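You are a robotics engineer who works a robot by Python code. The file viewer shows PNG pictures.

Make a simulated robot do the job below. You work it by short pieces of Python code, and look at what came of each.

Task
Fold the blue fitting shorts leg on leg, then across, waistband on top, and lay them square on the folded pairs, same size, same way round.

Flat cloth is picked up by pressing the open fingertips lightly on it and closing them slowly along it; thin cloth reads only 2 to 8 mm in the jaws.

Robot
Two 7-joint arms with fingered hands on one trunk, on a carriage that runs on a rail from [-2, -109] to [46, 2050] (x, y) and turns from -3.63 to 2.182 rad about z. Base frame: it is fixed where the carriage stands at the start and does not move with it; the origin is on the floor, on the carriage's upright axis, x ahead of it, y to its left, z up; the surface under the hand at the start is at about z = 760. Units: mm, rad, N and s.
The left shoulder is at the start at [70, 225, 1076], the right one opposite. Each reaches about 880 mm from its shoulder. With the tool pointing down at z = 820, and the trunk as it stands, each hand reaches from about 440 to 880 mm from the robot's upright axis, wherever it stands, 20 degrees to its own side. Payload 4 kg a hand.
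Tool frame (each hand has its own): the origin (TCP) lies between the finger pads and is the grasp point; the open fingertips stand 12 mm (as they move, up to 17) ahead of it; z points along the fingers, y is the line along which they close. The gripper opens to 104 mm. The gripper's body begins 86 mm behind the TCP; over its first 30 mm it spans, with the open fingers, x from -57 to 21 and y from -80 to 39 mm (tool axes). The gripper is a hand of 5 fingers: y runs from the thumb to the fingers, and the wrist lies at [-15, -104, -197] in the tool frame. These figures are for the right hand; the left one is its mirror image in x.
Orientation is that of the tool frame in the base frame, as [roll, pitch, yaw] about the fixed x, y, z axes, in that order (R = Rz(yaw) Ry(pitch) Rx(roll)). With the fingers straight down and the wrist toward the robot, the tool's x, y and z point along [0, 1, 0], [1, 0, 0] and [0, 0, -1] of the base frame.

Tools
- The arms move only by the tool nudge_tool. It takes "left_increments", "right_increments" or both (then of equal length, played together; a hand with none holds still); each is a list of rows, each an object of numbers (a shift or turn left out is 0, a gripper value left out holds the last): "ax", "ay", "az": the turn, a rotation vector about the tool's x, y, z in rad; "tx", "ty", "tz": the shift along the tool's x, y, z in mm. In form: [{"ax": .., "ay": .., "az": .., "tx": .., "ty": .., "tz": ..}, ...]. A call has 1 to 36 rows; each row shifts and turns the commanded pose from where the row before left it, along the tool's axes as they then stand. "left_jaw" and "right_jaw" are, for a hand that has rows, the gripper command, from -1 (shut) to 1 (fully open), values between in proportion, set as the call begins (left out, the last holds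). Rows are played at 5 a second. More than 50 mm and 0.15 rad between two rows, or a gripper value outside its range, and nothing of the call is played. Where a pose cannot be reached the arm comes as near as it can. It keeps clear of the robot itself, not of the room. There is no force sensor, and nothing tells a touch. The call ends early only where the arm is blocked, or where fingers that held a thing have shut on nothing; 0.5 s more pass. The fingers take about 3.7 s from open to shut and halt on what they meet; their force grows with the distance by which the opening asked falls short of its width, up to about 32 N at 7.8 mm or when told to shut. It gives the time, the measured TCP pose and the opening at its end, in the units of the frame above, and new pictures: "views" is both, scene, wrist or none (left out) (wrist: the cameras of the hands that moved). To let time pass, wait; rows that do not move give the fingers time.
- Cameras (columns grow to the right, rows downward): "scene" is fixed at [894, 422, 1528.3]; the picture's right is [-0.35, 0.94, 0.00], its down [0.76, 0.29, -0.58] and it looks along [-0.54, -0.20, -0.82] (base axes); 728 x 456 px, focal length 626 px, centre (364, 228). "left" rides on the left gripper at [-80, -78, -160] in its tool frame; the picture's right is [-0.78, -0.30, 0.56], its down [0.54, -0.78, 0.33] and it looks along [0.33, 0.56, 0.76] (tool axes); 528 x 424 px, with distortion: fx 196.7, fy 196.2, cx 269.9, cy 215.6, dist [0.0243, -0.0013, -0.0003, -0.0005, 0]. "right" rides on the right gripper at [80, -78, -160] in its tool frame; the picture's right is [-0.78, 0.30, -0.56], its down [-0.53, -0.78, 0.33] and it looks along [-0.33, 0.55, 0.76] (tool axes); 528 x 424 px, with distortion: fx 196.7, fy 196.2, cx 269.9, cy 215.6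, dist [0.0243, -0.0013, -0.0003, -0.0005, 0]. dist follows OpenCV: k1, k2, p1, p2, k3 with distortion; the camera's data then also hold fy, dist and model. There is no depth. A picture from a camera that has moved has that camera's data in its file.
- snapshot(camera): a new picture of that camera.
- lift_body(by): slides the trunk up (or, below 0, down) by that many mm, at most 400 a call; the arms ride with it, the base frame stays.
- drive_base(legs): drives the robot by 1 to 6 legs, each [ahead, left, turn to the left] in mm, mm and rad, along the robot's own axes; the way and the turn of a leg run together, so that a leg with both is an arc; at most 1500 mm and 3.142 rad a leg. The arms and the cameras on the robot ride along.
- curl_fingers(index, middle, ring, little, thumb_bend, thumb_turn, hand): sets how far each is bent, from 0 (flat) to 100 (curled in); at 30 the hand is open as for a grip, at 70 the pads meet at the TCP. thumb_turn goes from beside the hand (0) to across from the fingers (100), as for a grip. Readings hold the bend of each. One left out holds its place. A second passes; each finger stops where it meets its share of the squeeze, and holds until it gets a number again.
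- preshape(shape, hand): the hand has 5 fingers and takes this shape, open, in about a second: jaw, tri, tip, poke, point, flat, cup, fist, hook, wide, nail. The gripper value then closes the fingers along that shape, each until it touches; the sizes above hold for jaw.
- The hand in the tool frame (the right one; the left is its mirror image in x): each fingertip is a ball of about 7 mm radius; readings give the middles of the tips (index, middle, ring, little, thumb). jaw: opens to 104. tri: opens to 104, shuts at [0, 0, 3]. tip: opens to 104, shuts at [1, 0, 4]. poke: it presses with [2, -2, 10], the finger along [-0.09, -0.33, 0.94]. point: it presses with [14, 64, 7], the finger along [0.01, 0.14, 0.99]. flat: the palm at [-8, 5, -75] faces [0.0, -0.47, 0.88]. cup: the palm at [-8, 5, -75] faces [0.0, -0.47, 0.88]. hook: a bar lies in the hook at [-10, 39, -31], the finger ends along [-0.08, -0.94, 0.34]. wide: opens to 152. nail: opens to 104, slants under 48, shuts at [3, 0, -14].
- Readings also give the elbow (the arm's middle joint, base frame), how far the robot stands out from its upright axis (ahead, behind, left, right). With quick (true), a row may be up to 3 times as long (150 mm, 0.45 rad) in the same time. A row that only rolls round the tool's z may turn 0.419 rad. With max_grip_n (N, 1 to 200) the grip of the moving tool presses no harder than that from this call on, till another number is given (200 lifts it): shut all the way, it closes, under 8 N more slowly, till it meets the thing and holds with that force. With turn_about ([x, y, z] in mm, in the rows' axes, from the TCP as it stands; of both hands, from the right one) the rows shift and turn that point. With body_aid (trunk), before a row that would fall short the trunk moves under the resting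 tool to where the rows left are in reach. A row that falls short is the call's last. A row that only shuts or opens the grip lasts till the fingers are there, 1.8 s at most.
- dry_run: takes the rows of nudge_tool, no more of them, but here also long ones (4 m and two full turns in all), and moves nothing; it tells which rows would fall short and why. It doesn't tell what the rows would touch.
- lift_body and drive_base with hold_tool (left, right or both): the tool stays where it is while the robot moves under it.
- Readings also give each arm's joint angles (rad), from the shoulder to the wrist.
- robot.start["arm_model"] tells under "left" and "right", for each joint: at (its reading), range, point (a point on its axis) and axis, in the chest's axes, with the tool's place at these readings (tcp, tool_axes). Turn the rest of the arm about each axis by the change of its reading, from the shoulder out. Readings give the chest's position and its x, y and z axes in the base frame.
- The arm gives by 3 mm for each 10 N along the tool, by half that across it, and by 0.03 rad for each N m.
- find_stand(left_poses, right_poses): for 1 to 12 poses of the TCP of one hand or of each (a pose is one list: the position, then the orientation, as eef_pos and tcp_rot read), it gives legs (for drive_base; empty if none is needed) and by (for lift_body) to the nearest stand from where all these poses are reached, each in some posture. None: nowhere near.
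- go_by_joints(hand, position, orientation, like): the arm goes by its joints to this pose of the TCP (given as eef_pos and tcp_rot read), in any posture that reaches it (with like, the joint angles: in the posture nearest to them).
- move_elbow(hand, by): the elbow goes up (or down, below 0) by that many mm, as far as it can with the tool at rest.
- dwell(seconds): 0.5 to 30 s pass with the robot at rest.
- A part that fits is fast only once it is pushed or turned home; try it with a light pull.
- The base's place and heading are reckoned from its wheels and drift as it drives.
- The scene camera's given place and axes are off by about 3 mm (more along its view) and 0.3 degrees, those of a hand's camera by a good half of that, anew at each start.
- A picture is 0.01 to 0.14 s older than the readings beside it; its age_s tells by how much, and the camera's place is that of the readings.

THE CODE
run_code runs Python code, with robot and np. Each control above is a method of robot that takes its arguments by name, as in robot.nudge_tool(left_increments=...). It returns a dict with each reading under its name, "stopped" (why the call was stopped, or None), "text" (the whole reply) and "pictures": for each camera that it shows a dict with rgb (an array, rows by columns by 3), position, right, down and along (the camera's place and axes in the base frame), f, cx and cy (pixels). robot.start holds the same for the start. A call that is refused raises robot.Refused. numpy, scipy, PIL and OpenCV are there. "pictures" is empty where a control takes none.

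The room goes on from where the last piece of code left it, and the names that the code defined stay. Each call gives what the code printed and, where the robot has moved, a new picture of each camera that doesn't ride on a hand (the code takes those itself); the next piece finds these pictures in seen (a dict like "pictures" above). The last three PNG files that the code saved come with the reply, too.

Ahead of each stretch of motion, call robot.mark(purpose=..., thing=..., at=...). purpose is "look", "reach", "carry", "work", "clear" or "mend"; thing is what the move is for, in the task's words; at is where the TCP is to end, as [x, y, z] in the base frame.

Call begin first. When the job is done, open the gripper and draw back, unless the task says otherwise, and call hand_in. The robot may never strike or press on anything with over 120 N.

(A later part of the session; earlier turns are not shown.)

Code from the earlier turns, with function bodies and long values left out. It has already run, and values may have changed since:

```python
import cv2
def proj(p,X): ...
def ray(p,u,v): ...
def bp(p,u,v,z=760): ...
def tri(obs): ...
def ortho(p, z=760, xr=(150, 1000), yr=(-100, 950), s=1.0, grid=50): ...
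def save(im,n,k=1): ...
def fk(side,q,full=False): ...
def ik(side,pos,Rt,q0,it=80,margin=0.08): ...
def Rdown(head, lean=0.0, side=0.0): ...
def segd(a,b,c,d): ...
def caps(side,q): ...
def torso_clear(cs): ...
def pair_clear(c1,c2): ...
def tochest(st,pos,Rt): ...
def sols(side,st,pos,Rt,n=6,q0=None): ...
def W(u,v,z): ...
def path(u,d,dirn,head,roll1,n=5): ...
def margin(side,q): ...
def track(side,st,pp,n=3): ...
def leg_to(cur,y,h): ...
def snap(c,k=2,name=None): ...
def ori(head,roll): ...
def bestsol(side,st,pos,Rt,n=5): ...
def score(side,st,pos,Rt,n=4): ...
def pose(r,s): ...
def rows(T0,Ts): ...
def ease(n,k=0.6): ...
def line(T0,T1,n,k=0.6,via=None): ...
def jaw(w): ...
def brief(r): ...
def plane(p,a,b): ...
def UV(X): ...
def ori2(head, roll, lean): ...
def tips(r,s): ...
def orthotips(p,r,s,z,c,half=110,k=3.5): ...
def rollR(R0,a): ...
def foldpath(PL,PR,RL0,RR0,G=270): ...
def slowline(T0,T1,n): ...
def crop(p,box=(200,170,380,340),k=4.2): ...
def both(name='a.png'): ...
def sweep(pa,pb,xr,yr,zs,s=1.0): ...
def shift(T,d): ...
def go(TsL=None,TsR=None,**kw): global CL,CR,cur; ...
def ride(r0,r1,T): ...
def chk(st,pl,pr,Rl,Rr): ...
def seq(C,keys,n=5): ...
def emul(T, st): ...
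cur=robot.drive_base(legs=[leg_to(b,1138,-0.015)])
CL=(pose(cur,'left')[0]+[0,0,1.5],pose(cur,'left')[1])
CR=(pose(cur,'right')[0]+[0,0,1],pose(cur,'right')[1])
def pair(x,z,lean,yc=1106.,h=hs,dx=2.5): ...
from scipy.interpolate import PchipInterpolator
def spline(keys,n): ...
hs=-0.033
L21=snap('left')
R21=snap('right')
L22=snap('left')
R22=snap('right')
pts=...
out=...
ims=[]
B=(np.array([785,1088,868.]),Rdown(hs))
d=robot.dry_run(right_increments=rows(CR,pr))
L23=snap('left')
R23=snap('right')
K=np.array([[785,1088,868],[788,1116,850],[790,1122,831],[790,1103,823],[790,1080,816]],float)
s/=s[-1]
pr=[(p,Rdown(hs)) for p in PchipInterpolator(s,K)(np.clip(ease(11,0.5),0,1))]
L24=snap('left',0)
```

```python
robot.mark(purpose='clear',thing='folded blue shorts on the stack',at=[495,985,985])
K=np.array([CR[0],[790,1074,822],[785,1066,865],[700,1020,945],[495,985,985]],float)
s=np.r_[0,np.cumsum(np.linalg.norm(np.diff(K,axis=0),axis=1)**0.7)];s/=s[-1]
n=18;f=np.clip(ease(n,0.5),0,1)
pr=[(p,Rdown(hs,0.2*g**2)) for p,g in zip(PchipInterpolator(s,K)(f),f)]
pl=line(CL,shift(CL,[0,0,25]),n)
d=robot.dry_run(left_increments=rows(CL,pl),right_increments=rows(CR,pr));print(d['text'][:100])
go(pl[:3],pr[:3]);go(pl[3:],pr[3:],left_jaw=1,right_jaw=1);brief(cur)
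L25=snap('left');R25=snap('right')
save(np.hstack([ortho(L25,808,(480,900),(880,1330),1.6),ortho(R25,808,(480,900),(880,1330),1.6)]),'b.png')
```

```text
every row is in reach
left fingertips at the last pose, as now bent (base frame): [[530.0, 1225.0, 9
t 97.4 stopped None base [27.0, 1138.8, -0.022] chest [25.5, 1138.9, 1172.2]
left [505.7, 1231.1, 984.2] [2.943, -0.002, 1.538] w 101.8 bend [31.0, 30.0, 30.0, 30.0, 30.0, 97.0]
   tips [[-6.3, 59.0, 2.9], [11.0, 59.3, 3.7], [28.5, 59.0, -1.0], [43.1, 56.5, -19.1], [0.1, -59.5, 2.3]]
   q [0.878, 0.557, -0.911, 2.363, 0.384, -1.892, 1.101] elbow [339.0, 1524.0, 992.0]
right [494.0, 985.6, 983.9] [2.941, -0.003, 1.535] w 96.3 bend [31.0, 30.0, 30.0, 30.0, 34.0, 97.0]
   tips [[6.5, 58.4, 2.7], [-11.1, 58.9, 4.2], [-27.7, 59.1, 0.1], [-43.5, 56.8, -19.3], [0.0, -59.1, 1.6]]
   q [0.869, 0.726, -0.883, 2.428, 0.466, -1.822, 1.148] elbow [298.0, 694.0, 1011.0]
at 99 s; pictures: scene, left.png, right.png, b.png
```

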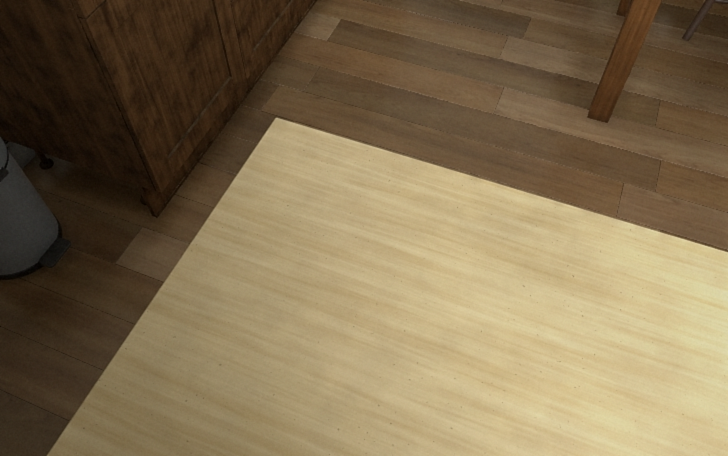

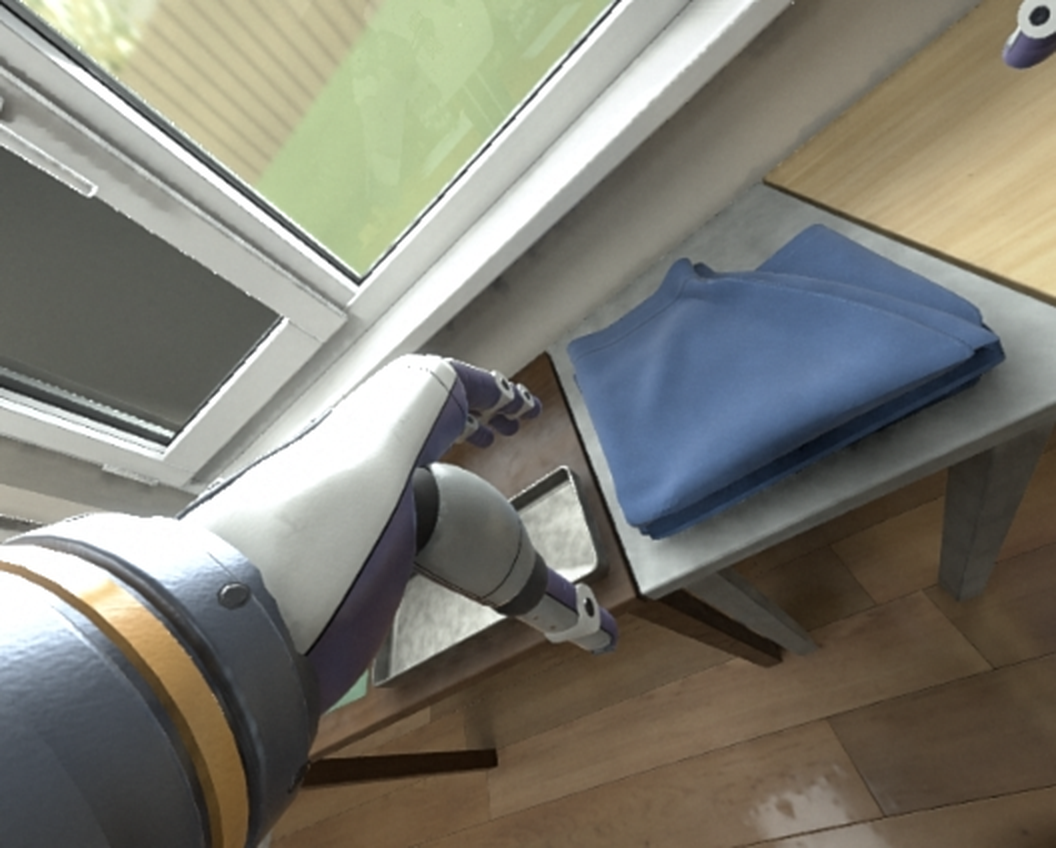

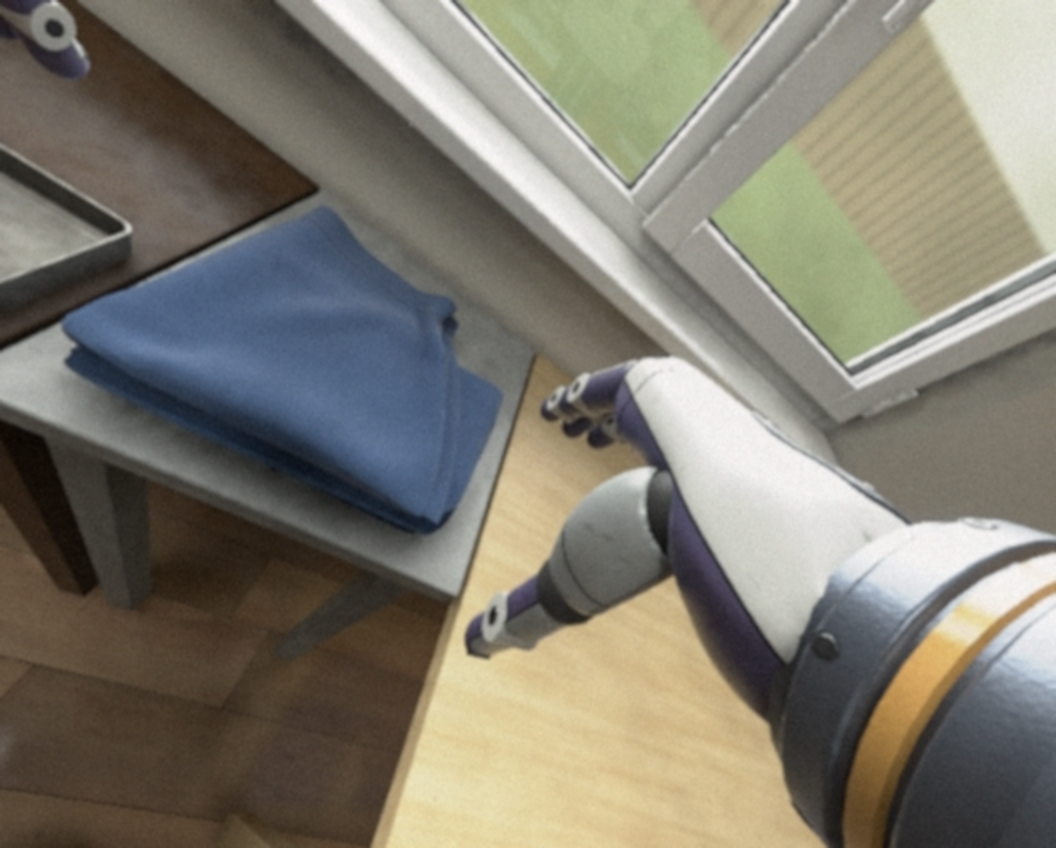

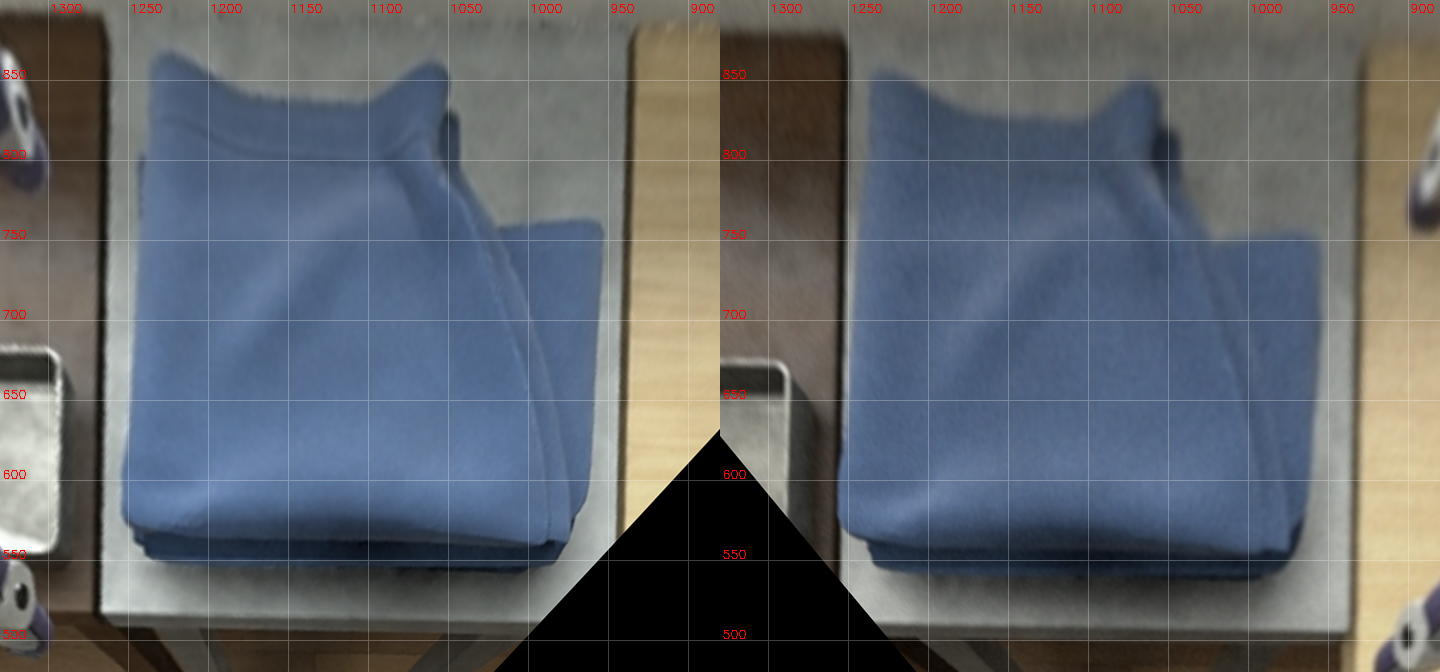

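Request:
hand_in()

```text
Handed in.
```

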